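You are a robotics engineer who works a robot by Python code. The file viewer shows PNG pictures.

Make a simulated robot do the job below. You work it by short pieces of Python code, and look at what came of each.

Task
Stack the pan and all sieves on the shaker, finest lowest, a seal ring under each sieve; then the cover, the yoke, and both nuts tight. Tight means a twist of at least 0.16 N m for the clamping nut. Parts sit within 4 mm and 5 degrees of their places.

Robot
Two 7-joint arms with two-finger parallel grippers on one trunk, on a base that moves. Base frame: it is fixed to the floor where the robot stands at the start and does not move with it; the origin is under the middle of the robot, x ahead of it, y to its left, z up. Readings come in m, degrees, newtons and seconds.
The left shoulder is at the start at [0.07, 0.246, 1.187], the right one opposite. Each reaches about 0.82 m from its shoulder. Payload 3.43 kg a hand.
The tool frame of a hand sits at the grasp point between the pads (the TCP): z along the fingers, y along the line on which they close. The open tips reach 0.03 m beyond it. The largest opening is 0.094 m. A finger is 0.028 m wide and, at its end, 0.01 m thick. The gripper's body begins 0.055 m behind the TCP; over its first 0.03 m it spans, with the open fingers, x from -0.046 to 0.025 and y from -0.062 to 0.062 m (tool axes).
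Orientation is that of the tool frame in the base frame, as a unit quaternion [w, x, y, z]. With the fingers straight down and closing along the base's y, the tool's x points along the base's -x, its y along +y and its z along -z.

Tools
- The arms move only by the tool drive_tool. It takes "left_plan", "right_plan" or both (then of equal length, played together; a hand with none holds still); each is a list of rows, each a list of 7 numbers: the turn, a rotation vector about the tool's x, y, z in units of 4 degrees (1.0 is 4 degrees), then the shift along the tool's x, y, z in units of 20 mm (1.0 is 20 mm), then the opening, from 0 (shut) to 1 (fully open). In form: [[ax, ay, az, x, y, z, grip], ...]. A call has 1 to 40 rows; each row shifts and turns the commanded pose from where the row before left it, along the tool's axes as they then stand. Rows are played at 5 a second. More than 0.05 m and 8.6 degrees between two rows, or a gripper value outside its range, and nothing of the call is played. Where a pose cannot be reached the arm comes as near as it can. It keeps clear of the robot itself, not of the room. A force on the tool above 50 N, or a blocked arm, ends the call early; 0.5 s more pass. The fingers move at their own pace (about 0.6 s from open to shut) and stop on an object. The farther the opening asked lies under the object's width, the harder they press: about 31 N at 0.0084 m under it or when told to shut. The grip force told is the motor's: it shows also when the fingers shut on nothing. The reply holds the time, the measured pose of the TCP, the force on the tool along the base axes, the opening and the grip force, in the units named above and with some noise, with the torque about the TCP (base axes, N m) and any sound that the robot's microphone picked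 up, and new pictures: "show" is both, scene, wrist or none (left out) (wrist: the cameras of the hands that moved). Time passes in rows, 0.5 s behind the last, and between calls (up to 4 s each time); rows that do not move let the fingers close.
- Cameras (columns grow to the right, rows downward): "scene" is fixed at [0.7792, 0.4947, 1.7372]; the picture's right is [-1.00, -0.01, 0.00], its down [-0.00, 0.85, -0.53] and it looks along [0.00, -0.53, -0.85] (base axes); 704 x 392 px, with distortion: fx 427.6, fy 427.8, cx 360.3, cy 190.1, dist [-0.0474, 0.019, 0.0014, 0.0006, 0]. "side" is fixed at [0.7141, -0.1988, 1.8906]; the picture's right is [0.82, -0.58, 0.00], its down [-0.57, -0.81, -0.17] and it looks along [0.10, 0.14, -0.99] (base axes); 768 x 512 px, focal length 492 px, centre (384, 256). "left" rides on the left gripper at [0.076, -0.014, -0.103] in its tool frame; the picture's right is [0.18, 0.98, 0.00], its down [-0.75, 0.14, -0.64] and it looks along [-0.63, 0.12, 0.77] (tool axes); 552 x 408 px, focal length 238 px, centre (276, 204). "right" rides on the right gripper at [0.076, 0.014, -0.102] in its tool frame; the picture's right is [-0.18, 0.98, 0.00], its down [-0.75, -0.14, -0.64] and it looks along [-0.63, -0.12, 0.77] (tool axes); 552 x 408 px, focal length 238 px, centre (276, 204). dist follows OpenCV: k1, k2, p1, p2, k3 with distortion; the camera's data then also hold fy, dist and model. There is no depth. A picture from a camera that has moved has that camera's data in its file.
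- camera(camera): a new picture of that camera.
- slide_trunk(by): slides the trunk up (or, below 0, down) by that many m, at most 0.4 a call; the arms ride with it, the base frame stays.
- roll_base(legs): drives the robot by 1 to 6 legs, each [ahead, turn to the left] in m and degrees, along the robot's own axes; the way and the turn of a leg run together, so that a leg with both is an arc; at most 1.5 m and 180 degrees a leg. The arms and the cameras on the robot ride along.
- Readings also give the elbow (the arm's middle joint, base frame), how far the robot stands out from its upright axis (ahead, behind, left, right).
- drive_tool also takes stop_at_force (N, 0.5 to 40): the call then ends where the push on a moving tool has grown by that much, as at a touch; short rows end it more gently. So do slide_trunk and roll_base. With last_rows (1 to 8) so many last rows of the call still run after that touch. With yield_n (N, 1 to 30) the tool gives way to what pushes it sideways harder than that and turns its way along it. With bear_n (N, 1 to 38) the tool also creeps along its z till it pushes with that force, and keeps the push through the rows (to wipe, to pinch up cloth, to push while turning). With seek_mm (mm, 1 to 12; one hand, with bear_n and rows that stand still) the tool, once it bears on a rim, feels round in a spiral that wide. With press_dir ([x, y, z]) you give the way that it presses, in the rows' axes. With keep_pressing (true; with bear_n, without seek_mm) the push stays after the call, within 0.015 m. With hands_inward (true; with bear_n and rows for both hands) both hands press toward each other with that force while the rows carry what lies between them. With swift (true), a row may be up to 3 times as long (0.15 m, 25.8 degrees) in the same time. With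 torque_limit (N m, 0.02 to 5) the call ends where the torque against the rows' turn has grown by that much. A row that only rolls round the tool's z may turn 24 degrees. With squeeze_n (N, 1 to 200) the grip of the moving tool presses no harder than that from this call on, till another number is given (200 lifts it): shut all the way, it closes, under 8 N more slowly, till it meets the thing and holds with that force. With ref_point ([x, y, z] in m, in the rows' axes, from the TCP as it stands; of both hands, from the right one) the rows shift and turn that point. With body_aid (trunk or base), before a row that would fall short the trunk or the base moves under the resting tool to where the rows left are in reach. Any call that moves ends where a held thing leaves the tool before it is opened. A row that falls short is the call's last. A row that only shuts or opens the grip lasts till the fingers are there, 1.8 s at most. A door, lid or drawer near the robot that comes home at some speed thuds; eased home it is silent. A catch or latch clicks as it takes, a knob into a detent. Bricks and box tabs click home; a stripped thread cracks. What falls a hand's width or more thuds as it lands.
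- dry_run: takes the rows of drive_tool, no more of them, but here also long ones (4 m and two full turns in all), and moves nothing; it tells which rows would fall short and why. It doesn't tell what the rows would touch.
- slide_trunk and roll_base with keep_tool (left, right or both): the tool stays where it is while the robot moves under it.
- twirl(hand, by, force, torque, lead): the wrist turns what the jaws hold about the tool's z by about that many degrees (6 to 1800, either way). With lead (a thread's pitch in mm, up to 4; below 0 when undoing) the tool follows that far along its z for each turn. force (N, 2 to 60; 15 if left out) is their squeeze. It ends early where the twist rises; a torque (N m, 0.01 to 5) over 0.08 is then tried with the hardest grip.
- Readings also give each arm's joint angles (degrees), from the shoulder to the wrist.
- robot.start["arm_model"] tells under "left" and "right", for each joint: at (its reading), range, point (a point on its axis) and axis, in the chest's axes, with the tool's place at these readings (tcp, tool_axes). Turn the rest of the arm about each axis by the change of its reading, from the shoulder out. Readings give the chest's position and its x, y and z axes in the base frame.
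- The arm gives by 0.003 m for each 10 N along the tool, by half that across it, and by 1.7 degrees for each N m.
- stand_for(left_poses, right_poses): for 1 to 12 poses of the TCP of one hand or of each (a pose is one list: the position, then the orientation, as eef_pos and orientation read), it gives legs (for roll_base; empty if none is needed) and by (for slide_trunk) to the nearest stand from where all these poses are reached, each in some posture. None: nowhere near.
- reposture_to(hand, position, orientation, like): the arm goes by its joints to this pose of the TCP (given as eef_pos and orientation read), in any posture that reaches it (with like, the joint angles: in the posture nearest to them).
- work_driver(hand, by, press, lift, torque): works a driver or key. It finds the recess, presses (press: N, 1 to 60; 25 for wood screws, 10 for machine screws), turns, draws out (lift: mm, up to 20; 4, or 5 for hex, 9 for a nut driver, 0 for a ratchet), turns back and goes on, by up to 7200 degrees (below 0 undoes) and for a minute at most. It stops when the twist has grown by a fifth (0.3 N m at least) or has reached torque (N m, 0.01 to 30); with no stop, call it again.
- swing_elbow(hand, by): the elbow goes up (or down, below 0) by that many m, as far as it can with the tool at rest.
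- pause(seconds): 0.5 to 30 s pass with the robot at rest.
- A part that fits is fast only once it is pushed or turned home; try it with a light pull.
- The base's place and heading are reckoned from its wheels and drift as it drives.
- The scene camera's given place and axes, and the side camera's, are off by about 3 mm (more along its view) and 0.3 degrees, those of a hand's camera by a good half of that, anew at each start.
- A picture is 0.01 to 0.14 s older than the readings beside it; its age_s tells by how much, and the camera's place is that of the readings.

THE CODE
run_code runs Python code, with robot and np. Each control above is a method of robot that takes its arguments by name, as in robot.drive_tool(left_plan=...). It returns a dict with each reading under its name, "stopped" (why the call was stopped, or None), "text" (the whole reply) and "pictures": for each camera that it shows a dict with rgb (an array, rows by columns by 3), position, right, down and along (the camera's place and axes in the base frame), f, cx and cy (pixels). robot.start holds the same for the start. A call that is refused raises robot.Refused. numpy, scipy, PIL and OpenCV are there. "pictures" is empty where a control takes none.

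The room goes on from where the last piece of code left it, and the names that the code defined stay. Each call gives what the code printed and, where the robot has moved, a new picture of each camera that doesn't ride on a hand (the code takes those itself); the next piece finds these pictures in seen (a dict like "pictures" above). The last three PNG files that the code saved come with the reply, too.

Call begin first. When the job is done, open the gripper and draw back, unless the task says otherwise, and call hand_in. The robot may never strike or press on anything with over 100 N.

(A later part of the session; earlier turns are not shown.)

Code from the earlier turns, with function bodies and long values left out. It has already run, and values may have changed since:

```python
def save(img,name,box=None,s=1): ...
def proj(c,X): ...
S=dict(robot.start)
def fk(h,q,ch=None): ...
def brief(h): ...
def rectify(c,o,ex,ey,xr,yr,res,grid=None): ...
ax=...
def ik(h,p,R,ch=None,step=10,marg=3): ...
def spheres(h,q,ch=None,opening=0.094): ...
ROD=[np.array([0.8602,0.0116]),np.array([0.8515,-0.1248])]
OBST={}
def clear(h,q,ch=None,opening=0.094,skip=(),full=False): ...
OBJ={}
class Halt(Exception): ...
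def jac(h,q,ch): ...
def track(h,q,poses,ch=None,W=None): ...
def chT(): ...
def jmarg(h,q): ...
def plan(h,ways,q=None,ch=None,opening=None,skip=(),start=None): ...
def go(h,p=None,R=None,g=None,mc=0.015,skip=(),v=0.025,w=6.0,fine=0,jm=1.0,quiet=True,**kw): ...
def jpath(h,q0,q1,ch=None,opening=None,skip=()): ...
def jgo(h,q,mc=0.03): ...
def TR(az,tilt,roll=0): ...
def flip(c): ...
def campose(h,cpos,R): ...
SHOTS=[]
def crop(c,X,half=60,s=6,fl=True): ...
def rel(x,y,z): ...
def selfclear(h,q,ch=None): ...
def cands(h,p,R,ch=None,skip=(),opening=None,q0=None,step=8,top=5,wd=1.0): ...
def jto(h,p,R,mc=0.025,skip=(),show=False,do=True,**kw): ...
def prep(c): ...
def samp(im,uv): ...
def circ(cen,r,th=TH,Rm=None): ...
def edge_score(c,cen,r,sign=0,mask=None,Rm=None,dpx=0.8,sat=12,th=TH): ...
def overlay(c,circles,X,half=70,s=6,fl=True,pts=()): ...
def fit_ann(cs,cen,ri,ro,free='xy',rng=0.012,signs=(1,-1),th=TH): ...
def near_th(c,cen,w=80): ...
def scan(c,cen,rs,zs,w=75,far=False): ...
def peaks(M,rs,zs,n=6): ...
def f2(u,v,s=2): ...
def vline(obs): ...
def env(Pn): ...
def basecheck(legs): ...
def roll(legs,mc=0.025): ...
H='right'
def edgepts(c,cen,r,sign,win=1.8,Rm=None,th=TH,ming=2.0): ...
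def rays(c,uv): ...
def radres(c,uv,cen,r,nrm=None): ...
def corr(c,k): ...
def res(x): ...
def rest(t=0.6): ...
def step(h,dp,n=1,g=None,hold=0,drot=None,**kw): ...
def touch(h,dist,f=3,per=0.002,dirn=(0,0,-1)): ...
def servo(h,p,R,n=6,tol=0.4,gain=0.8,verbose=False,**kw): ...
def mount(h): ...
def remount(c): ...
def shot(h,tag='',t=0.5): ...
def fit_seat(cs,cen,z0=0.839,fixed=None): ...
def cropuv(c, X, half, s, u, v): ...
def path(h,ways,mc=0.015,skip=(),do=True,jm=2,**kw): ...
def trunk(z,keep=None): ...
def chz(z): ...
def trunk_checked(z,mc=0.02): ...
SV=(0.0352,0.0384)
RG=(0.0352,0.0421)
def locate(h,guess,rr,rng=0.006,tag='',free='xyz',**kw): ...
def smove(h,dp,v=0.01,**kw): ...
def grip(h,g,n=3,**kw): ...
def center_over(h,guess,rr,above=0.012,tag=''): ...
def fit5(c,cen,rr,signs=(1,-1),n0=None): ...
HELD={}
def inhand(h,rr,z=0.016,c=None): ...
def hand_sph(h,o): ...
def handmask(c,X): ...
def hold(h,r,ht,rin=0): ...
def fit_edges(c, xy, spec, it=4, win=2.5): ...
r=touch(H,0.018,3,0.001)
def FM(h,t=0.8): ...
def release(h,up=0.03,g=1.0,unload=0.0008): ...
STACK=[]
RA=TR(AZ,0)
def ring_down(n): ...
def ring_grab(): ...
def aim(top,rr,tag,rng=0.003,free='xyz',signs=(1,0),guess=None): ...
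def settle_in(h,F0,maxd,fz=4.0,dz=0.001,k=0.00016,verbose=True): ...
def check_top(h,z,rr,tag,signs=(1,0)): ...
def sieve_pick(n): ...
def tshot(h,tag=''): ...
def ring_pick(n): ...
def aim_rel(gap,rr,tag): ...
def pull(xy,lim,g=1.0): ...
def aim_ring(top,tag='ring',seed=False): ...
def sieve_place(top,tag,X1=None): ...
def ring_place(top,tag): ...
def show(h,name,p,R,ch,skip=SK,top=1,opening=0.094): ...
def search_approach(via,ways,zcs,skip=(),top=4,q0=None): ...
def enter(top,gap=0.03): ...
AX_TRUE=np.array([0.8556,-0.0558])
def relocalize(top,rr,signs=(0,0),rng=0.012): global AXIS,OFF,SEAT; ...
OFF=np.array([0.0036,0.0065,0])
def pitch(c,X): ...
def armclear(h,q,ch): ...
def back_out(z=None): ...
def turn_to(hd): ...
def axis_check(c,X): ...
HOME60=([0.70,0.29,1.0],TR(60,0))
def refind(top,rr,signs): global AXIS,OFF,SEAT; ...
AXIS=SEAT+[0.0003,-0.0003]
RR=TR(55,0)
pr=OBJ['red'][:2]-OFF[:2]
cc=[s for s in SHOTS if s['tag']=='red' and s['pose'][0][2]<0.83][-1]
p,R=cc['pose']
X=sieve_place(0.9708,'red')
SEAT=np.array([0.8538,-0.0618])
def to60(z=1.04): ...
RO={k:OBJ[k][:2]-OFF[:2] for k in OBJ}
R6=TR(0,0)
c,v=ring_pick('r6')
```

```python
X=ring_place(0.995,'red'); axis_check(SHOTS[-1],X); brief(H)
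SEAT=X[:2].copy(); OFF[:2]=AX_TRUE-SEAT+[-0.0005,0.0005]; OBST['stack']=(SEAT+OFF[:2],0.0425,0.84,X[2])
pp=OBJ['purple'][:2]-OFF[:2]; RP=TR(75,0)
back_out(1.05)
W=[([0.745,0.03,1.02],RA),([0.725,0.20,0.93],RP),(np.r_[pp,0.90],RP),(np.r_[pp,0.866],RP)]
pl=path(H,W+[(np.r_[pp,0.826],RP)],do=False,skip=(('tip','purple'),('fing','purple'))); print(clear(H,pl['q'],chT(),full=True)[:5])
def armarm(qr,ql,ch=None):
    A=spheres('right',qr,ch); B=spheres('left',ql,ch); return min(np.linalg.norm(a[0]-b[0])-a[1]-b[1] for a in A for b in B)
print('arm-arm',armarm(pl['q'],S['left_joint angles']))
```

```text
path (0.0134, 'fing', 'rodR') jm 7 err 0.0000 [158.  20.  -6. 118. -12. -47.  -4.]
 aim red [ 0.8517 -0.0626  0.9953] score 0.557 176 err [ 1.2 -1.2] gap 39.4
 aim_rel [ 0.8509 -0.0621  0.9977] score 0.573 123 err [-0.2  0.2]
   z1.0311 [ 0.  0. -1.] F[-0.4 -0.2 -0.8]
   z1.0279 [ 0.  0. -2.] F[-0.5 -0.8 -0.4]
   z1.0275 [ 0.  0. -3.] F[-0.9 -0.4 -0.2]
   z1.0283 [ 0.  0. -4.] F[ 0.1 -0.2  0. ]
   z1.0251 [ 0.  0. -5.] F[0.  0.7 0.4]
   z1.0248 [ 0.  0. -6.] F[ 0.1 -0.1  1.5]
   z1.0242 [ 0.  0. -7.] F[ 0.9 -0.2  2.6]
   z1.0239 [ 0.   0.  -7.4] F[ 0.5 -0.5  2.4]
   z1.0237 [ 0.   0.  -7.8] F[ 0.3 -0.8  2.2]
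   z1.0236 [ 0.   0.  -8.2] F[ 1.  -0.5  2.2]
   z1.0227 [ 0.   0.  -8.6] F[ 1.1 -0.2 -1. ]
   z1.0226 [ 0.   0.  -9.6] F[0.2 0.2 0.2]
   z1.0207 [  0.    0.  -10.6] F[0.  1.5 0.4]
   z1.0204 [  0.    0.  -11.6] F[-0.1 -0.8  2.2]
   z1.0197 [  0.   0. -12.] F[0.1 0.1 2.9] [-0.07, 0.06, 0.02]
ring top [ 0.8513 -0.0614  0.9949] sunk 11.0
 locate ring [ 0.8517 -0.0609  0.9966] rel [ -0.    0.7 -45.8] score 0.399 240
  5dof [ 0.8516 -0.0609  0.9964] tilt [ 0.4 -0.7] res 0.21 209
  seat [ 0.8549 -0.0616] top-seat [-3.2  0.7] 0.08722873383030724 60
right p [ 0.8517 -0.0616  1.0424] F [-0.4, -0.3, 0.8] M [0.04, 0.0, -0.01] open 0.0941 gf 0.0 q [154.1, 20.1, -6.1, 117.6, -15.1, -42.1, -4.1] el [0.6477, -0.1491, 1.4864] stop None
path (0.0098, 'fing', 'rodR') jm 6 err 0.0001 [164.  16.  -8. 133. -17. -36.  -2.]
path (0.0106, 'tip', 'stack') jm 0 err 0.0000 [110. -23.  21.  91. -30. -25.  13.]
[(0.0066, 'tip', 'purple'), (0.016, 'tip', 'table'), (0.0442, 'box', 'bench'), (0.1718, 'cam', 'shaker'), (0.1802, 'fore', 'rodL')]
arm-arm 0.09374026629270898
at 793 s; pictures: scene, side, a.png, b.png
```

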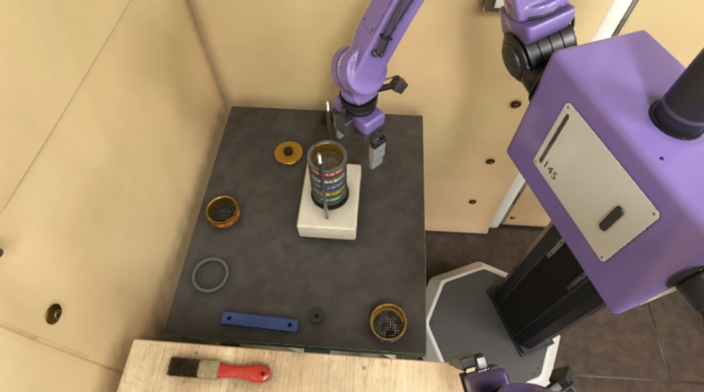

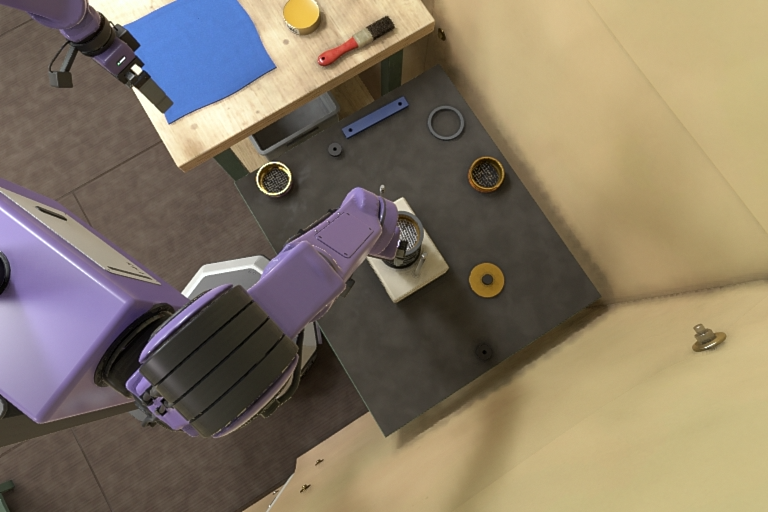

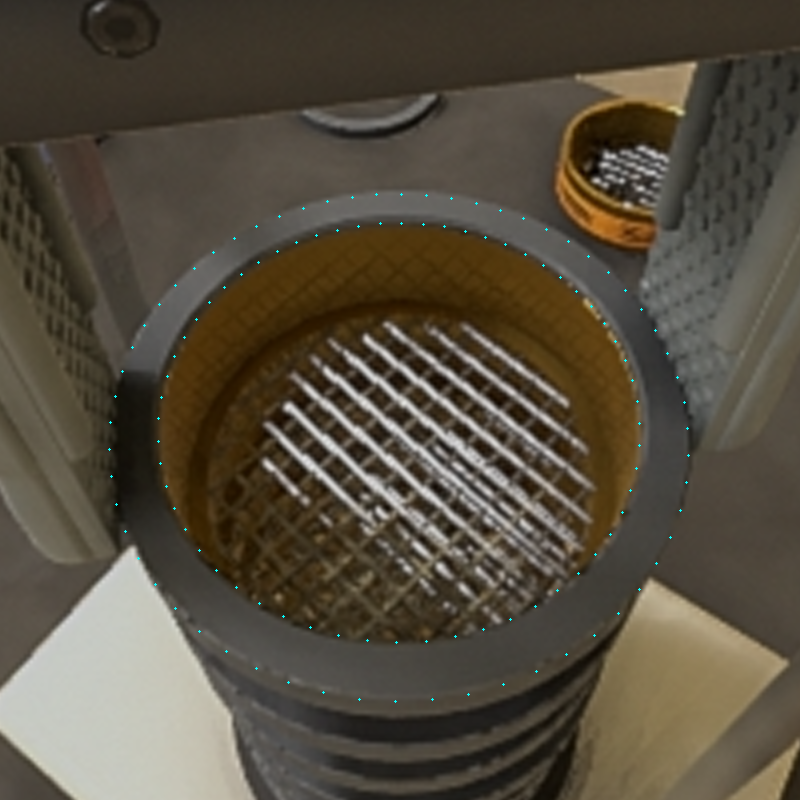

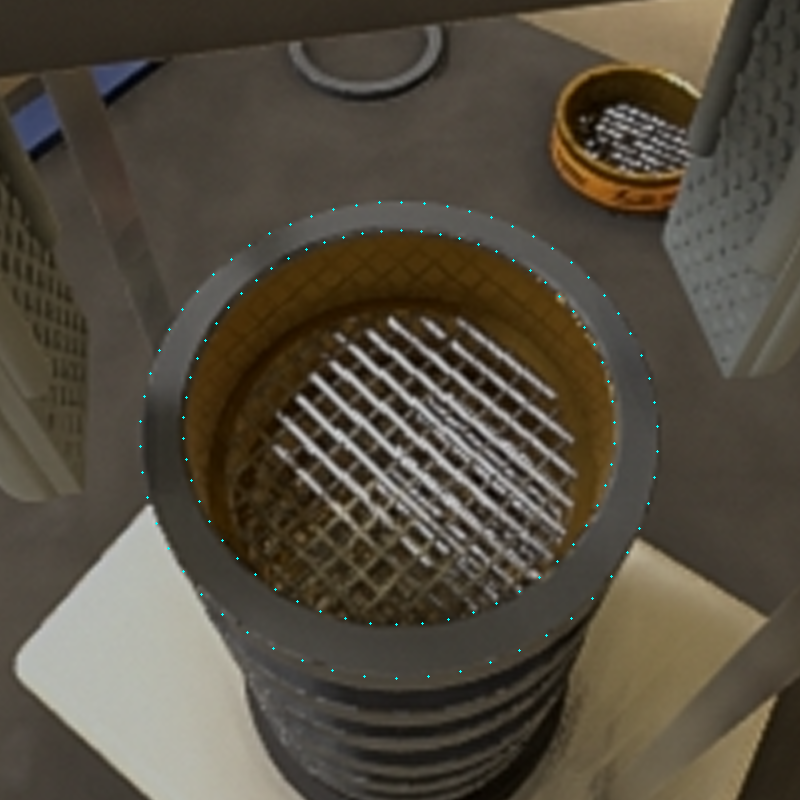

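```python
def rod_bearing(c,xy,zr=(0.85,1.07),rr=0.004,rng=0.008):
    zs=np.linspace(zr[0],zr[1],80); cp=np.array(c['position'])[:2]; d=xy-cp; D=np.linalg.norm(d); n=np.array([-d[1],d[0]])/D
    def vis(Xs):
        ok=handmask(c,Xs); o=np.array(c['position']); cst,rst,z0,z1=OBST['stack']; cst=cst-OFF[:2]
        for s in np.linspace(0.3,0.98,30):
            Q=o+(Xs-o)*s; ok&=~((np.linalg.norm(Q[:,:2]-cst,axis=1)<rst+0.002)&(Q[:,2]<z1+0.003))
        return ok
    m=vis(np.c_[np.tile(xy+n*0.006,(80,1)),zs])&vis(np.c_[np.tile(xy-n*0.006,(80,1)),zs]); zs=zs[m]
    if len(zs)<6: return None
    ts=np.arange(-rng-0.007,rng+0.007,0.0001)
    X=np.stack([np.c_[np.tile(xy+n*t,(len(zs),1)),zs] for t in ts]); im=samp(c['lab'],proj(c,X.reshape(-1,3)).reshape(len(ts),len(zs),2))
    g=np.linalg.norm(im[8:]-im[:-8],axis=2); g=(g/(g+8)).mean(1); tt=ts[4:-4]; k=int(round(2*rr/0.0001))
    sc=g[k:]+g[:-k]; i=sc.argmax(); t=(tt[k:][i]+tt[:-k][i])/2
    return xy+n*t,n,round(float(sc[i]),2),len(zs)
def rods_guess(): return [ROD[0]-OFF[:2],ROD[1]-OFF[:2]]
def stack_view(top,rr,signs):
    c=shot(H,'axis'); v,s,n=fit_ann([c],np.r_[SEAT,top],rr[0],rr[1],'xy',0.004,signs=signs); rb=[rod_bearing(c,g) for g in rods_guess()]
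    print('top',v[:2],s,n,'rods',rb); return c,v[:3],rb
go(H,[0.785,-0.060,1.05],TR(-3.6,0),mc=0.008,jm=0.5); V1=stack_view(0.997,RG,(0,0))
path(H,[([0.765,0.03,1.05],TR(-30,0)),([0.80,0.09,1.05],TR(-70,0)),([0.858,0.085,1.075],TR(-93.6,0))],mc=0.01,do=False)
```

```text
top [ 0.8487 -0.0616] 0.401 153 rods [(array([0.8572, 0.0046]), array([-0.3146,  0.9492]), 1.01, 17), (array([ 0.848 , -0.1304]), array([0.5486, 0.8361]), 0.64, 56)]
path (0.0374, 'box', 'rodL') jm 1 err 0.0000 [150. -22.  -6. 107.  46. -55. 112.]
at 795 s; pictures: scene, side
```

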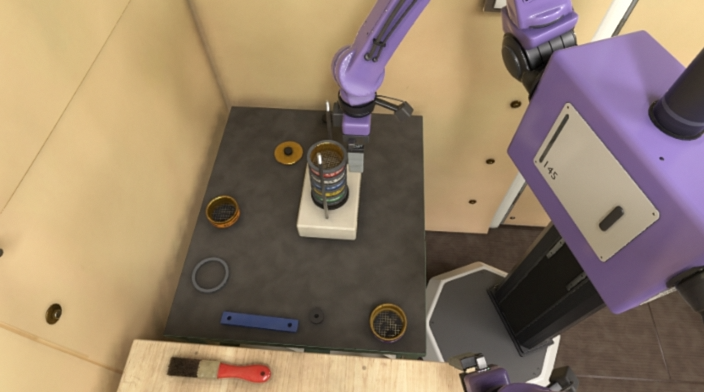

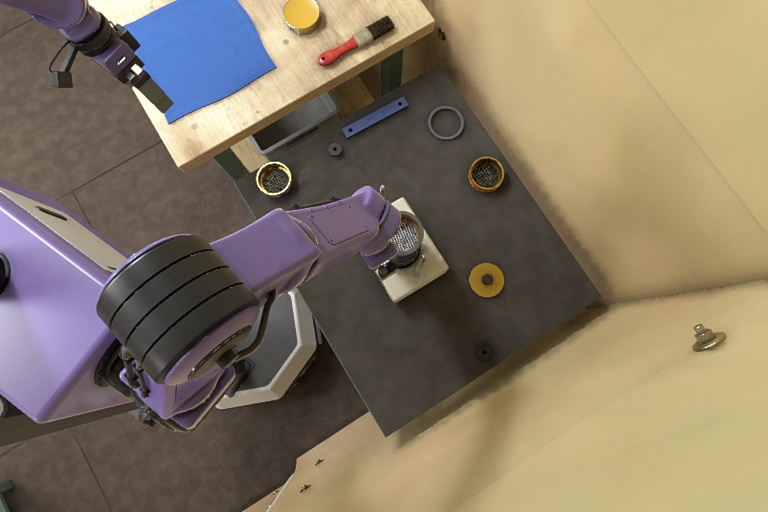

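```python
path(H,[([0.765,0.03,1.05],TR(-30,0)),([0.80,0.09,1.05],TR(-70,0)),([0.872,0.075,1.075],TR(-93.6,12))],mc=0.01,jm=0.2,do=False)
for c_ in cands(H,np.array([0.872,0.08,1.075]),TR(-93.6,10),top=4): print(c_)
```

```text
path (0.0374, 'box', 'rodL') jm 0 err 0.0000 [145. -23.  -6.  99.  32. -62. 127.]
(np.float64(106.6), array([144.9867,  -2.3112,   9.1951,  99.6056,   1.1528, -60.6181, 148.3859]), (0.0523, 'box', 'rodL'), 0.234, 21, 0.114)
(np.float64(105.7), array([136.304 ,  22.0907,  29.7709,  99.6056, 108.7426,  75.699 , -46.6421]), (0.0524, 'box', 'rodL'), 0.226, 34, 0.177)
(np.float64(105.6), array([132.4202,  27.5367,  36.0888,  99.6056,  99.6037,  81.4173, -44.998 ]), (0.0524, 'box', 'rodL'), 0.206, 38, 0.194)
(np.float64(105.4), array([139.4123,  16.3059,  24.0617,  99.6056, 118.1762,  70.637 , -49.3783]), (0.0524, 'box', 'rodL'), 0.234, 31, 0.16)
at 795 s; pictures: none, as the robot has not moved
```

```python
path(H,[([0.765,0.03,1.05],TR(-20,0)),([0.79,0.085,1.05],TR(-30,0))],mc=0.01,jm=0.5)
jto(H,[0.872,0.08,1.075],TR(-93.6,10),show=True); brief(H)
V2=stack_view(0.997,RG,(0,0)); c,X,rb=V2
save(overlay(c,[(X,RG[0]),(X,RG[1])],X,110,5,pts=[np.r_[r[0],z] for r in rb if r for z in np.arange(0.85,1.09,0.02)]),'a.png')
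```

```text
path (0.0357, 'box', 'rodL') jm 9 err 0.0000 [156. -12.   7. 121.  25. -40.  59.]
(np.float64(110.8), array([144.9916,  -2.3672,   9.119 ,  99.6076,   1.2604, -60.58  , 148.2629]), (0.0523, 'box', 'rodL'), 0.235, 21, 0.114) (0.0487, 'box', 'rodL')
right p [0.8723 0.0806 1.0742] F [0.4, 0.1, -0.2] M [-0.05, 0.03, 0.0] open 0.0941 gf 0.2 q [144.9, -2.1, 9.4, 99.3, 1.0, -61.2, 148.6] el [0.6502, -0.0227, 1.4727] stop None
top [ 0.8522 -0.0584] 0.404 133 rods [(array([0.8582, 0.0057]), array([ 0.9777, -0.2102]), 0.81, 70), None]
at 801 s; pictures: scene, side, a.png
```

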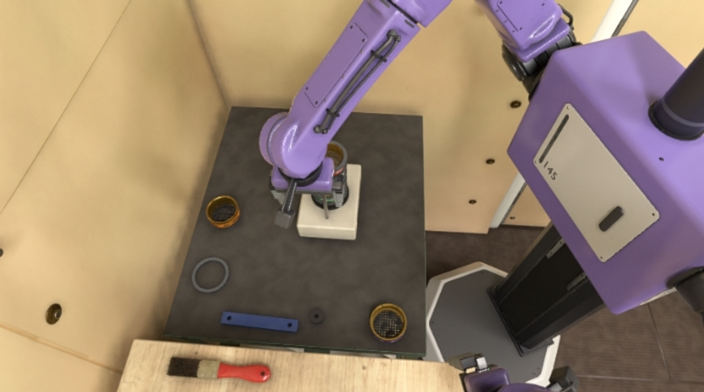

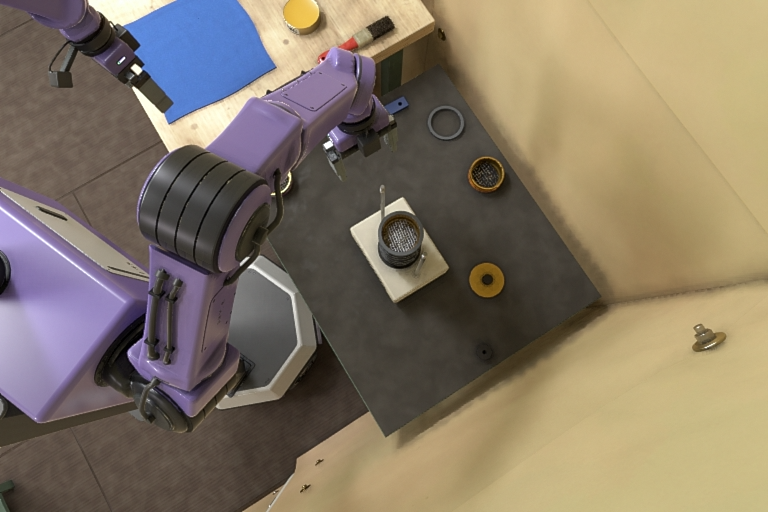

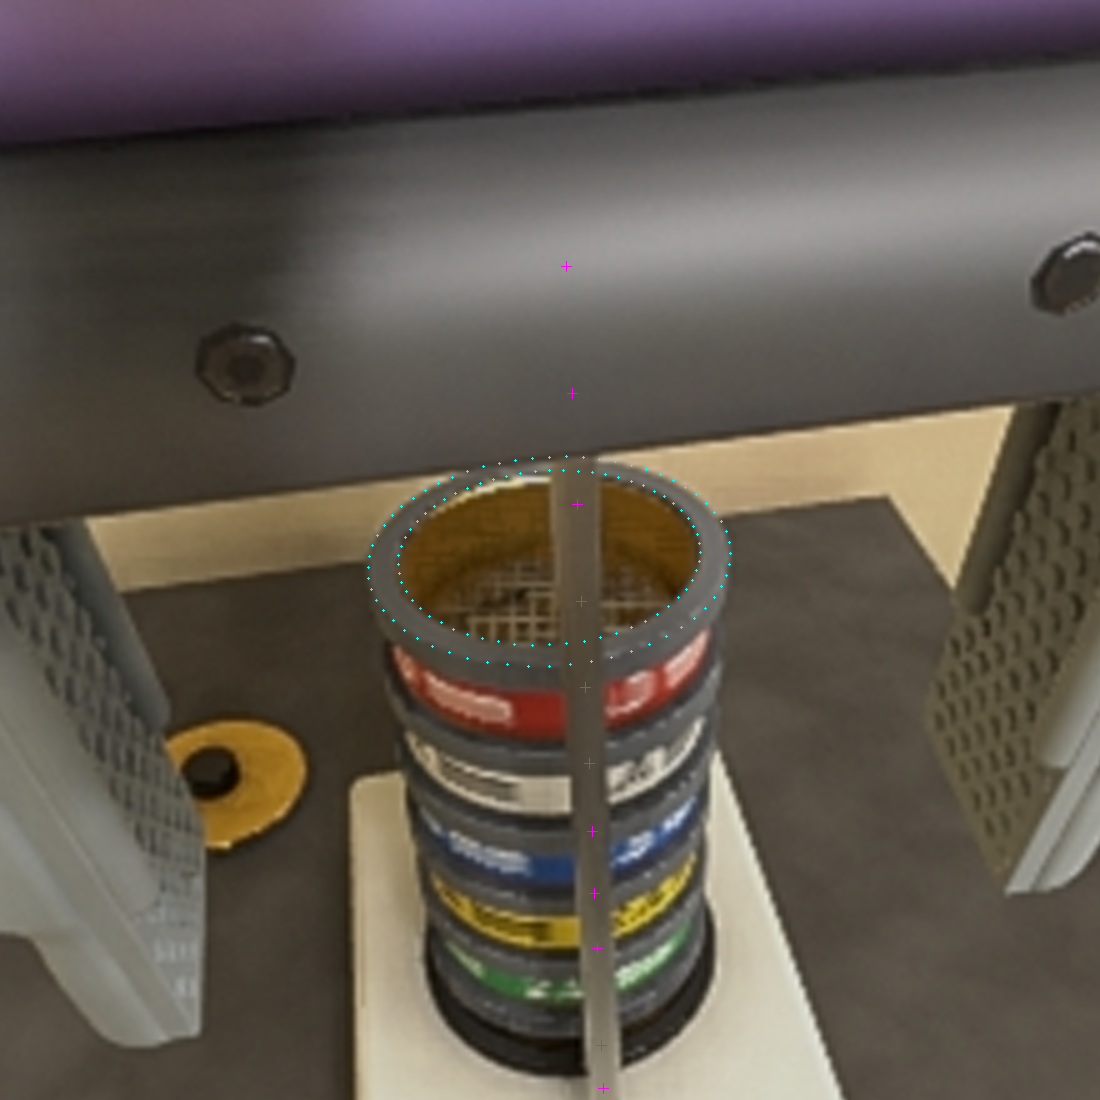

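```python
AXIS=SEAT+[0.002,-0.0011]
path(H,[([0.84,0.13,1.03],TR(-40,0))],mc=0.02,jm=0.5)
RP=TR(60,0)
out=[]
for q in ik(H,np.r_[pp-[0,0.02],0.95],RP,step=10,marg=8):
    pl=plan(H,[(np.r_[pp,0.90],RP),(np.r_[pp,0.826],RP)],q=q,skip=(('tip','purple'),('fing','purple'),('tip','table')))
    cl=jpath(H,np.array(S[H+'_joint angles']),q)
    if pl['jm']>8 and cl[0]>0.025 and selfclear(H,pl['q'])>0.03: out.append((np.abs(q-S[H+'_joint angles']).sum(),q,pl['cl'],round(pl['jm']),cl,armarm(q,S['left_joint angles'])))
out.sort(key=lambda x:x[0])
for o in out[:4]: print(o)
```

```text
path (0.0531, 'box', 'rodL') jm 22 err 0.0000 [138.  10.  22. 105. -20. -50. 109.]
(np.float64(139.01938979175176), array([122.6067,   1.3125,  39.6933, 108.326 , -48.6711, -45.3409,  48.311 ]), (0.035, 'fing', 'table'), 13, (0.0746, 'body', 'rodL'), np.float64(0.108075427449592))
(np.float64(145.3651468674627), array([116.7912,   7.6504,  45.2776, 108.326 , -56.3188, -53.4931,  55.3088]), (0.035, 'fing', 'table'), 20, (0.0746, 'body', 'rodL'), np.float64(0.10807558526671063))
(np.float64(169.68946246277346), array([110.2582,  13.3533,  51.6   , 108.326 , -61.9414, -62.2243,  60.5973]), (0.035, 'fing', 'table'), 27, (0.0746, 'body', 'rodL'), np.float64(0.10807146598335277))
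(np.float64(198.27499983106281), array([102.9339,  18.2651,  58.7286, 108.326 , -66.2061, -71.3324,  64.7493]), (0.035, 'fing', 'table'), 32, (0.0746, 'body', 'rodL'), np.float64(0.1080643255279288))
at 804 s; pictures: scene, side
```

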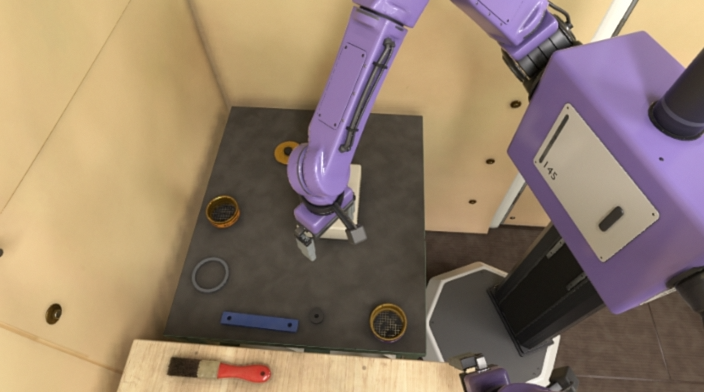

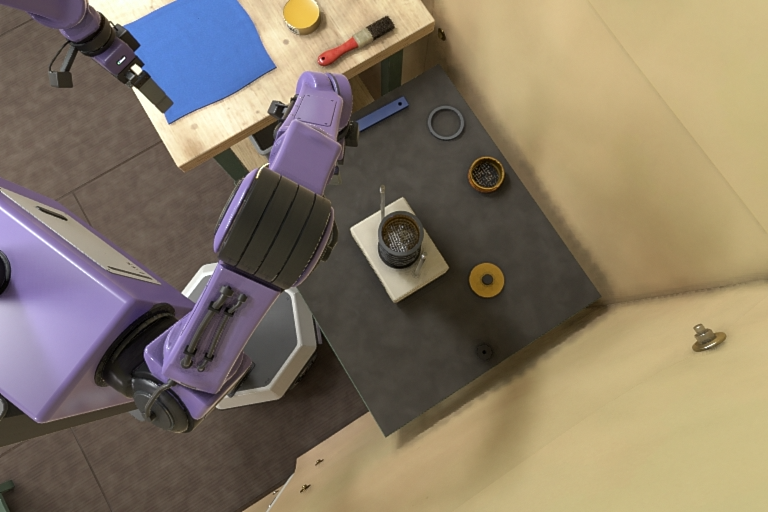

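```python
jgo(H,out[0][1]); brief(H)
path(H,[(np.r_[pp,0.90],RP),(np.r_[pp,0.866],RP)],mc=0.015)
c,v=sieve_pick('purple'); save(overlay(c,[(v,SV[0]),(v,SV[1])],v,100,4),'a.png')
cc=[s for s in SHOTS if s['tag']=='purple' and s['pose'][0][2]<0.83][-1]; p,R=cc['pose']; print('mesh pitch %.2f mm'%pitch(cc,p+R@[0,0,0.016]))
top=0.997; zl=top+0.014+0.047
W=[([0.72,0.20,0.95],RP),([0.755,0.05,1.04],RA),([SEAT[0]-0.069,SEAT[1],zl],RA),([SEAT[0]-0.04,SEAT[1],zl+0.006],RA),(np.r_[SEAT,top+0.089],RA)]
pl=path(H,W[:3],do=False); pl=path(H,W,do=False); print(fk(H,pl['q'])[2][3])
```

```text
right p [0.7174 0.2222 0.9495] F [-0.5, 0.0, 0.0] M [0.03, -0.01, -0.02] open 0.0941 gf 0.0 q [121.9, 1.7, 40.3, 107.9, -49.2, -46.4, 49.1] el [0.7168, -0.001, 1.3847] stop None
path (0.0256, 'tip', 'purple') jm 16 err 0.0000 [109.  -7.  35.  97. -55. -40.  50.]
 locate purple [0.7169 0.241  0.8109] rel [  2.1  -0.6 -55.8] score 0.616 240
 locate purple [0.7178 0.2417 0.8119] rel [ -0.7   0.3 -41.8] score 0.587 240
 locate purple [0.7179 0.2421 0.8098] rel [  0.2   0.3 -16.3] score 0.526 240
right p [0.718  0.242  0.8266] F [1.0, -0.2, 0.3] M [-0.02, -0.01, -0.03] open 0.0769 gf 17.6 q [103.5, -9.2, 32.2, 91.6, -57.7, -36.7, 49.0] el [0.7233, 0.051, 1.2967] stop None
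 inhand tool [-0.3  0.5 16.2] score 0.488 | 5dof [-0.2  0.6 16.1] tilt [-0.2 -0.1] res 0.19 192 open 0.0769
 pre [-0.2 -0.1 16.3]
mesh pitch 5.68 mm
path (0.0124, 'held', 'stack') jm 1 err 0.0000 [169.  47.  -1. 133. -47. -62.  33.]
path (0.0124, 'held', 'stack') jm 1 err 0.0000 [161.  47.   7. 117. -38. -70.  26.]
[ 0.6363 -0.2649  1.4333]
at 818 s; pictures: scene, side, a.png
```

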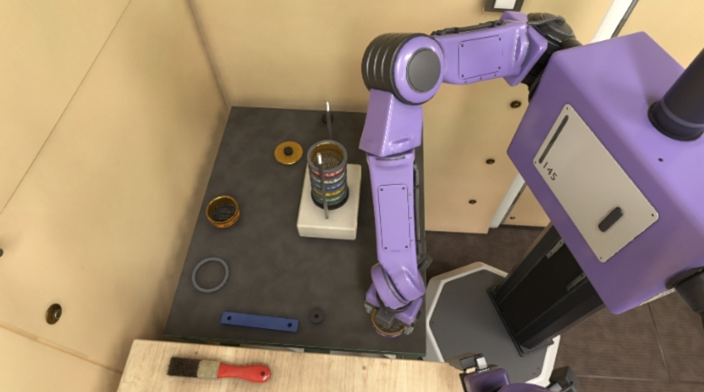

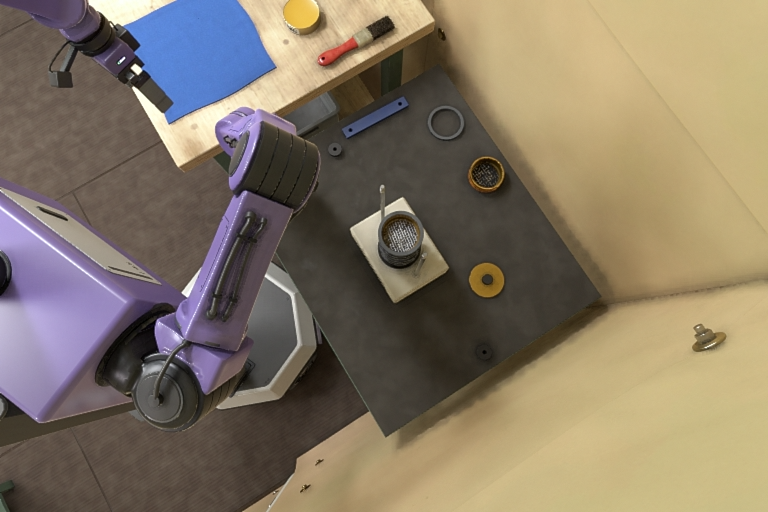

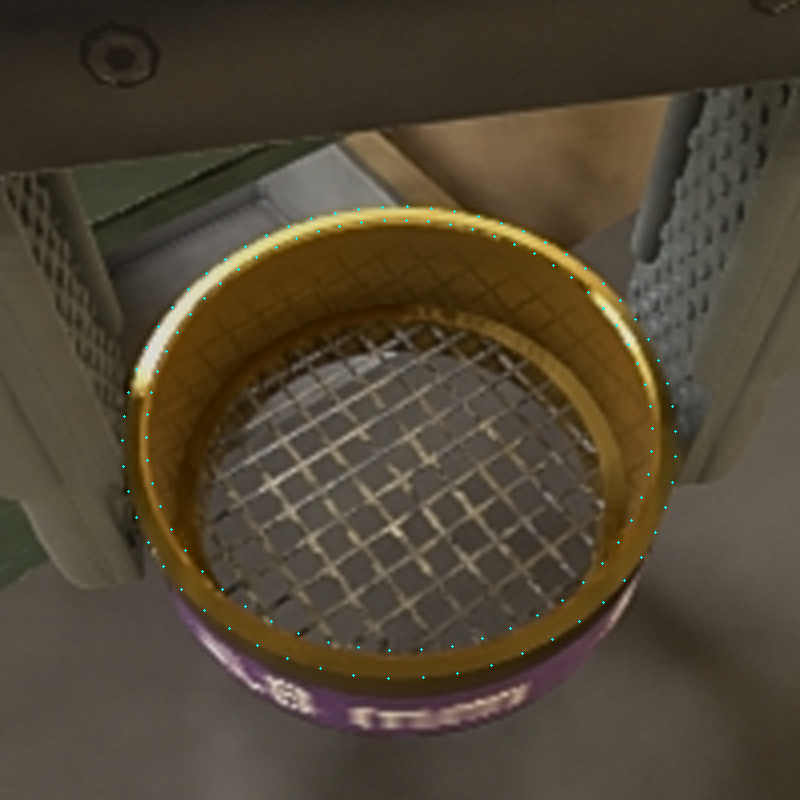

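```python
def posture(p,R,qlike,mc=0.025):
    sol=ik(H,np.array(p,float),R,step=4,marg=4); w=np.array([1,1,1,1,.2,.2,.2]); q=min(sol,key=lambda q:np.linalg.norm((q-qlike)*w)); print('posture',np.round(q)); jgo(H,q,mc)
path(H,[([0.725,0.19,0.96],RP)],mc=0.015)
posture([0.75,0.06,1.02],RA,np.array([150,-8,0,128,0,-30,0.])); brief(H)
pl=path(H,W[2:],do=False); print(fk(H,pl['q'])[2][3])
def pull(xy,lim,g=1.0):
    d=g*(AXIS-xy[:2]); n=np.linalg.norm(d); return d*min(1,lim*1.3/max(n,1e-9))
if pl['jm']>2:
    path(H,[([0.765,0.0,zl+0.004],RA)],mc=0.012)
    X=sieve_place(0.9968,'purple'); axis_check(SHOTS[-1],X); brief(H)
```

```text
path (0.0556, 'held', 'table') jm 18 err 0.0000 [125.   7.  38. 113. -50. -45.  47.]
posture [156.  -9.   9. 130.  18. -29. -12.]
right p [0.7494 0.0608 1.0186] F [0.8, -0.3, -0.7] M [-0.04, -0.01, 0.01] open 0.0769 gf 17.7 q [155.4, -8.1, 9.0, 130.2, 15.7, -28.5, -11.2] el [0.6, -0.0087, 1.5047] stop None
path (0.0095, 'held', 'stack') jm 7 err 0.0000 [159.   6. -12. 117.  10. -47. -21.]
[ 0.6133 -0.0921  1.5105]
path (0.0363, 'held', 'stack') jm 6 err 0.0000 [164.  -2.  -1. 133.  13. -36. -16.]
path (0.0142, 'held', 'stack') jm 6 err 0.0000 [159.   6. -12. 117.  10. -47. -21.]
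 aim [ 0.8505 -0.0609] res 0.14 31 err [-2.4  0.2] gap 41.4
 aim [ 0.851  -0.0619] res 0.16 29 err [-0.6  0. ] gap 25.7
 bias [ 0.8951 -0.1642]
   z1.0447 [ 0.  0. -1.] F[-0.5  0.9 -0.7]
   z1.0448 [ 0.  0. -2.] F[0.1 0.3 0.1]
   z1.0434 [ 0.  0. -3.] F[ 0.6  0.  -0.2]
   z1.0429 [ 0.  0. -4.] F[-0.5  0.2 -0.5]
   z1.0433 [ 0.  0. -5.] F[-0.2  1.  -0.1]
   z1.0411 [ 0.  0. -6.] F[ 1.  -0.4 -0.5]
   z1.0394 [ 0.  0. -7.] F[ 0.3 -0.3 -0.2]
   z1.0390 [ 0.  0. -8.] F[-0.6 -0.2 -1. ]
   z1.0389 [ 0.  0. -9.] F[ 0.6  0.4 -0.3]
   z1.0371 [  0.   0. -10.] F[-0.3 -0.1 -0.2]
   z1.0368 [  0.   0. -11.] F[0.  0.6 2.7]
   z1.0368 [  0.    0.  -11.4] F[0.1 0.7 4.1] [0.07, -0.05, 0.02]
sieve top [ 0.851  -0.0612  1.0205]
 locate purple [ 0.8514 -0.0616  1.0206] rel [  0.3   0.6 -43.5] score 0.58 240
  5dof [ 0.8515 -0.0615  1.0203] tilt [ 0.  -0.4] res 0.16 217
  seat [ 0.8556 -0.0623] top-seat [-4.2  0.7] 0.10925656050442614 60
right p [ 0.8511 -0.0622  1.0641] F [0.1, -0.2, -0.5] M [-0.01, 0.0, -0.01] open 0.0941 gf 0.1 q [155.9, 7.7, -11.6, 117.9, 7.7, -42.9, -22.1] el [0.6263, -0.0943, 1.5027] stop None
at 846 s; pictures: scene, side, c.png, a.png, b.png
```

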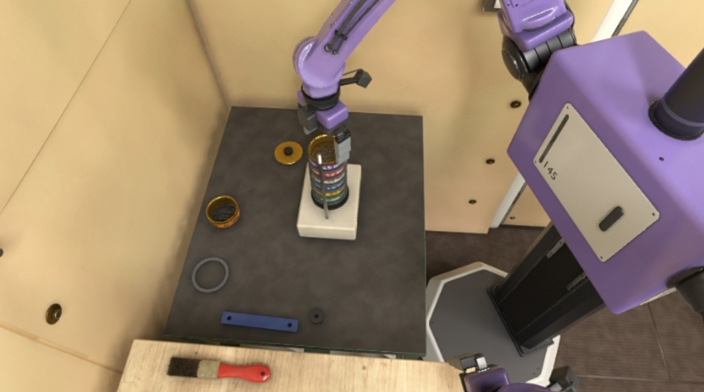

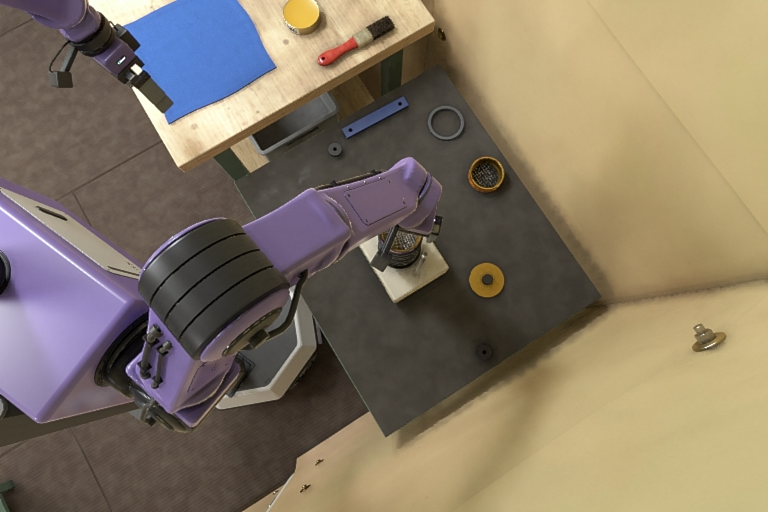

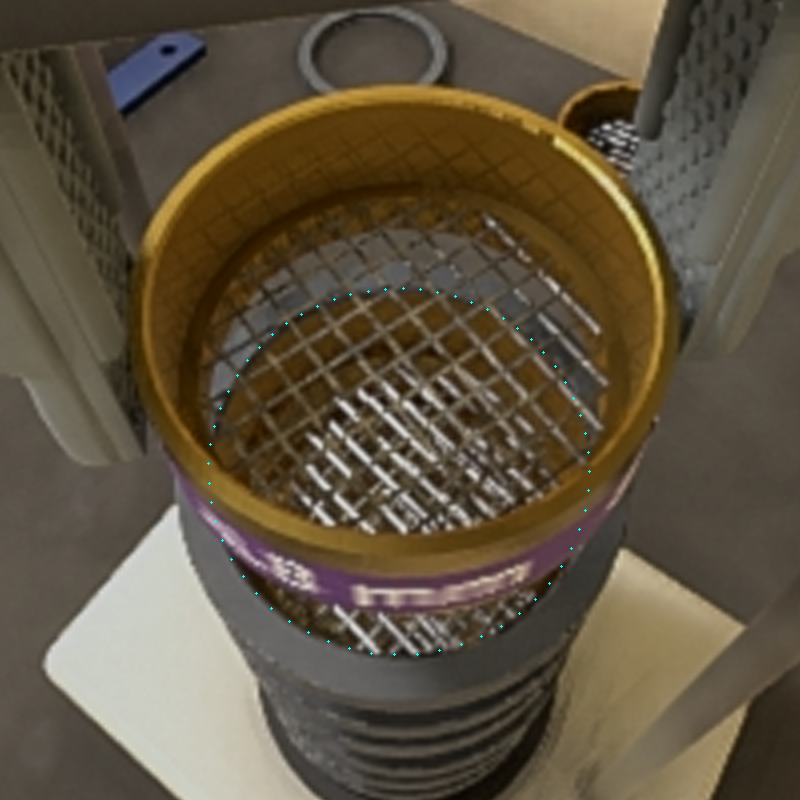

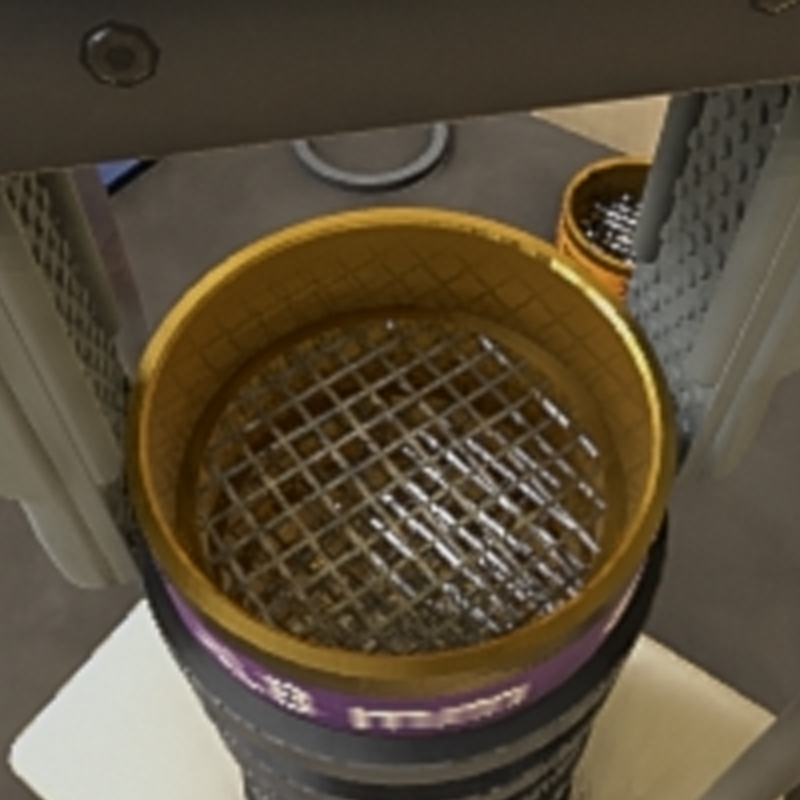

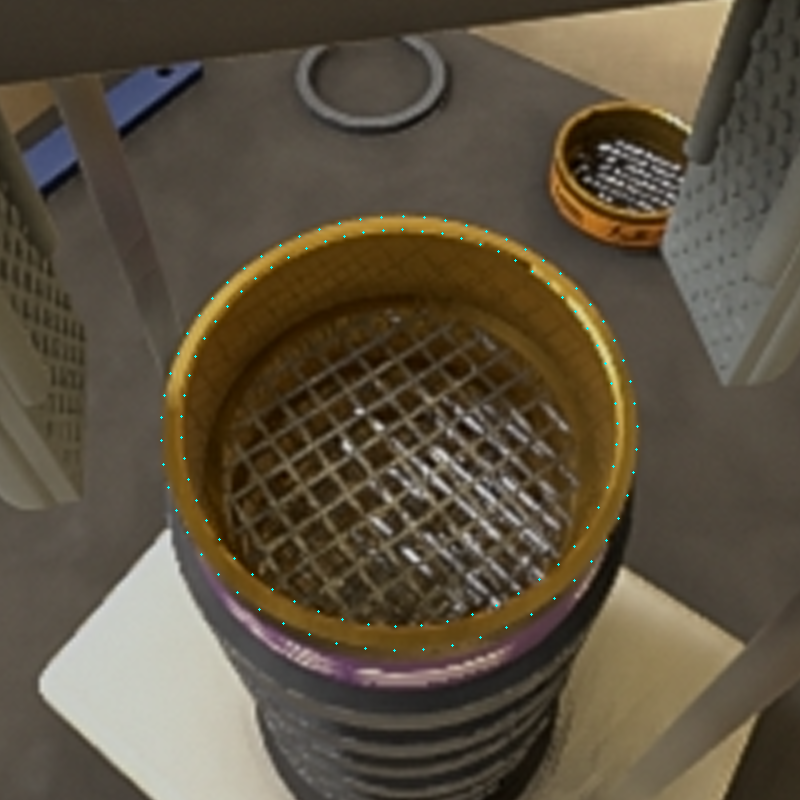

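```python
RDIR=np.array([np.sin(np.radians(3.7)),np.cos(np.radians(3.7))])
def axis_by_rods(c,X,verbose=False):
    old=OBST['stack']; OBST['stack']=(X[:2]+OFF[:2],0.0425,0.84,X[2]); ax=X[:2].copy()
    try:
        for it in range(2):
            rb=[rod_bearing(c,ax+s*0.068*RDIR,zr=(0.845,1.07),rng=0.005) for s in (1,-1)]
            if any(r is None for r in rb): return None
            A=np.array([r[1] for r in rb]); b=np.array([r[1]@(r[0]-s*0.068*RDIR) for r,s in zip(rb,(1,-1))]); ax=np.linalg.solve(A,b)
    finally: OBST['stack']=old
    return ax,[(r[2],r[3]) for r in rb]
CHK=[]
for tag,X in STACK:
    cs=[s for s in SHOTS if s['tag']==tag and s['open']>0.09 and abs(s['pose'][0][2]-X[2]-0.044)<0.004 and np.linalg.norm(s['pose'][0][:2]-X[:2])<0.005]
    c=cs[-1]; CHK.append(c); r=axis_by_rods(c,X)
    print(tag,round(X[2],4),None if r is None else (np.round((X[:2]-r[0])*1000,1),r[1]))
c=CHK[-1]; ax=r[0]; save(overlay(c,[],X,200,2,pts=[np.r_[ax+s*0.068*RDIR,z] for s in (1,-1) for z in np.arange(0.84,1.09,0.02)]),'a.png')
```

```text
pan 0.864 (array([-0.8, -0.5]), [(1.32, 15), (1.16, 42)])
ring1 0.8662 (array([-0.8,  1. ]), [(1.3, 15), (1.06, 43)])
green 0.8898 (array([-0.2, -0.1]), [(1.28, 18), (0.95, 51)])
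ring 0.8922 (array([-0.6, -0. ]), [(1.26, 20), (0.95, 52)])
Traceback (most recent call last):
  File "code91", line 14, in <module>
    cs=[s for s in SHOTS if s['tag']==tag and s['open']>0.09 and abs(s['pose'][0][2]-X[2]-0.044)<0.004 and np.linalg.norm(s['pose'][0][:2]-X[:2])<0.005]
                                              ~^^^^^^^^
KeyError: 'open'
at 846 s; pictures: none, as the robot has not moved
```

```python
CHK=[]
for tag,X in STACK:
    cs=[s for s in SHOTS if s['tag']==tag and s.get('open',0)>0.09 and abs(s['pose'][0][2]-X[2]-0.044)<0.004 and np.linalg.norm(s['pose'][0][:2]-X[:2])<0.005]
    c=cs[-1]; CHK.append(c); r=axis_by_rods(c,X)
    print(tag,round(X[2],4),None if r is None else (np.round((X[:2]-r[0])*1000,1),r[1]))
c=CHK[-1]; ax=r[0]; save(overlay(c,[],X,200,3,pts=[np.r_[ax+s*0.068*RDIR,z] for s in (1,-1) for z in np.arange(0.84,1.09,0.02)]),'a.png')
```

```text
pan 0.864 (array([-0.8, -0.5]), [(1.32, 15), (1.16, 42)])
ring1 0.8662 (array([-0.8,  1. ]), [(1.3, 15), (1.06, 43)])
green 0.8898 (array([-0.2, -0.1]), [(1.28, 18), (0.95, 51)])
ring 0.8922 (array([-0.6, -0. ]), [(1.26, 20), (0.95, 52)])
yellow 0.9174 (array([-0.1,  0.5]), [(0.79, 17), (0.95, 60)])
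ring 0.9192 (array([-0.9, -0.9]), [(0.69, 19), (0.82, 62)])
blue 0.9431 None
ring 0.9448 None
white 0.9687 None
ring 0.9713 None
red 0.9958 None
ring 0.9966 None
purple 1.0206 (array([-4. , -0.1]), [(0.53, 17), (0.72, 80)])
at 846 s; pictures: a.png
```

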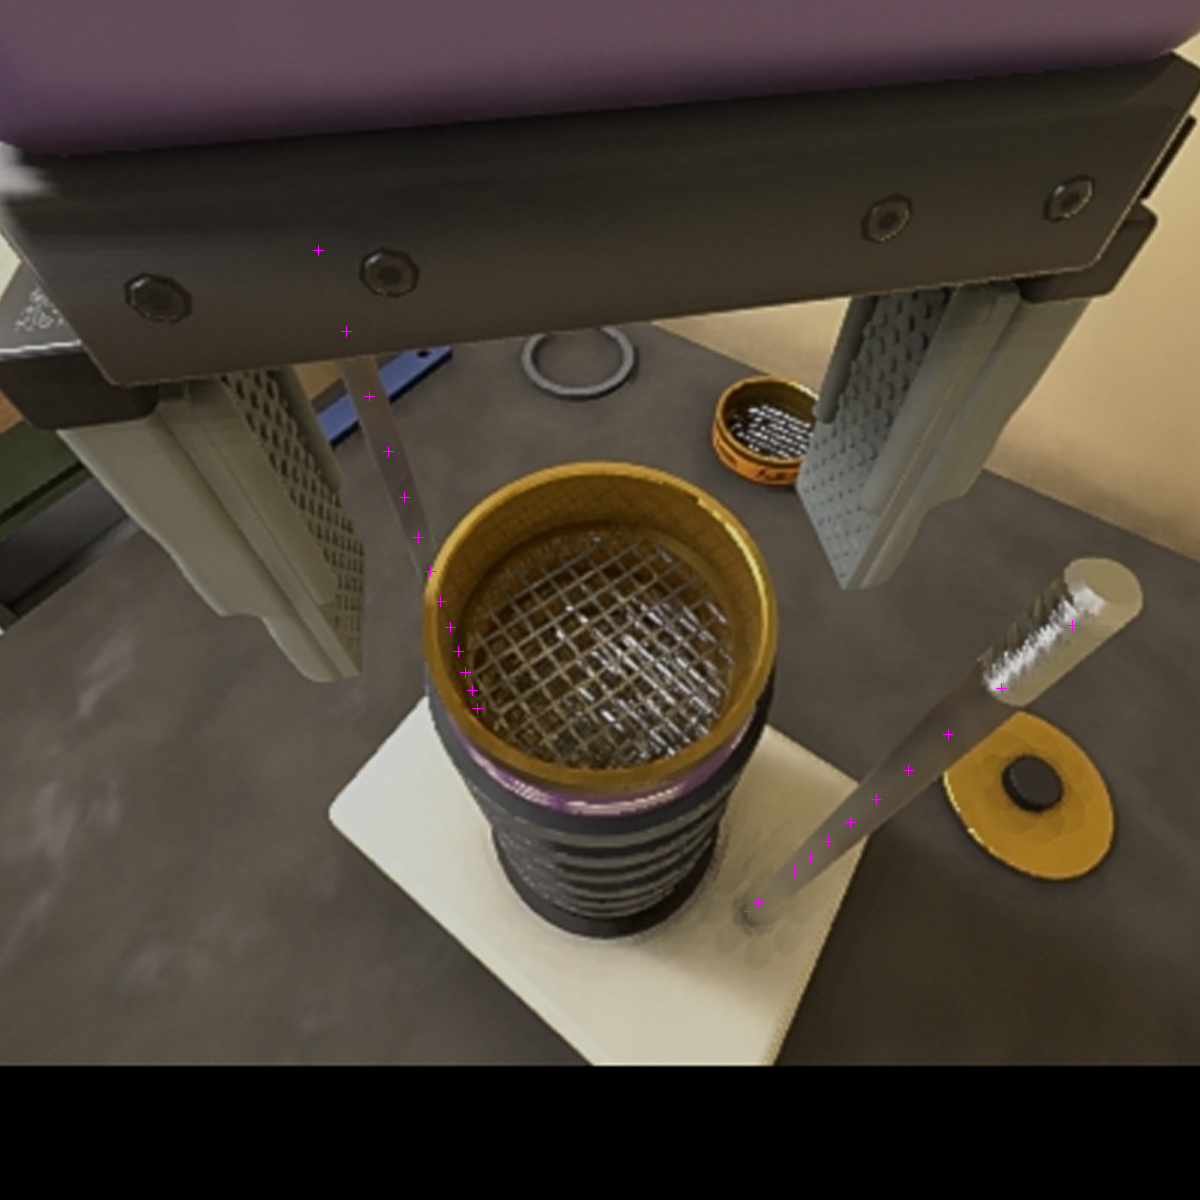

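```python
RL=TR(-93.7,58); cl_=np.r_[np.array([0.8538,-0.0625])+RDIR*0.27,1.0]; pL=campose('left',cl_,RL); print(pL)
cs=cands('left',pL,RL,top=30)
good=[]
for c_ in cs:
    cl=jpath('left',np.array(S['left_joint angles']),c_[1]); aa=min(armarm(S[H+'_joint angles'],np.array(S['left_joint angles'])*(1-s)+s*c_[1]) for s in np.linspace(0,1,8))
    if len(good)<5 and cl[0]>0.025: good.append(c_); print(c_,cl,aa)
```

```text
[0.877  0.0787 1.0099]
(np.float64(95.8), array([ 77.1136,  -8.4275,  83.0598,  41.6658, -15.4488, -69.7793, -66.9646]), (0.0507, 'tip', 'rodL'), 0.124, 15, 0.176) (0.0507, 'tip', 'rodL') 0.07286226062439599
(np.float64(95.6), array([ 80.1386,  -8.9767,  76.1167,  41.6658,  -7.0441, -68.1543, -70.1735]), (0.0507, 'tip', 'rodL'), 0.124, 14, 0.178) (0.0507, 'tip', 'rodL') 0.07285557308136216
(np.float64(95.4), array([ 74.0465,  -8.2441,  90.016 ,  41.6658, -23.493 , -71.8211, -63.9159]), (0.0507, 'tip', 'rodL'), 0.124, 15, 0.174) (0.0507, 'tip', 'rodL') 0.07286823977485628
(np.float64(95.0), array([ 83.0805,  -9.8829,  69.1979,  41.6658,   1.6947, -66.9906, -73.4736]), (0.0507, 'tip', 'rodL'), 0.125, 13, 0.179) (0.0507, 'tip', 'rodL') 0.07284830022767445
(np.float64(94.6), array([ 70.9795,  -8.4298,  96.9721,  41.6658, -31.1706, -74.2282, -61.0795]), (0.0507, 'tip', 'rodL'), 0.126, 15, 0.171) (0.0507, 'tip', 'rodL') 0.0659988755067297
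at 846 s; pictures: none, as the robot has not moved
```

```python
QL_PARK=np.array(S['left_joint angles'])
jto('left',pL+[0,0.06,0.03],RL,mc=0.04); brief('left')
go('left',pL+[0,0.015,0.0],RL,mc=0.03,v=0.01); brief('left')
cL=shot('left','side'); save(flip(cL),'a.png',None,2)
def side_rect(c,ax,view):
    n=np.array([view[1],-view[0],0]); return rectify(c,np.r_[ax,0],n,[0,0,-1],(-0.07,0.07),(-1.11,-0.82),0.00025)
im=side_rect(cL,[0.8538,-0.0625],-RDIR); save(im,'b.png')
```

```text
left p [0.8778 0.1377 1.0402] F [0.3, 0.4, -0.1] M [0.01, 0.03, -0.02] open 0.0939 gf 0.0 q [81.6, 1.9, 82.4, 51.3, -12.1, -72.1, -65.6] el [0.5892, 0.4376, 1.2069] stop None
left p [0.8755 0.0942 1.0091] F [0.8, 0.1, 0.0] M [0.03, -0.02, 0.03] open 0.0939 gf 0.1 q [78.3, -5.3, 80.9, 45.3, -13.2, -68.5, -68.1] el [0.5957, 0.4058, 1.1922] stop None
at 852 s; pictures: scene, side, a.png, b.png
```

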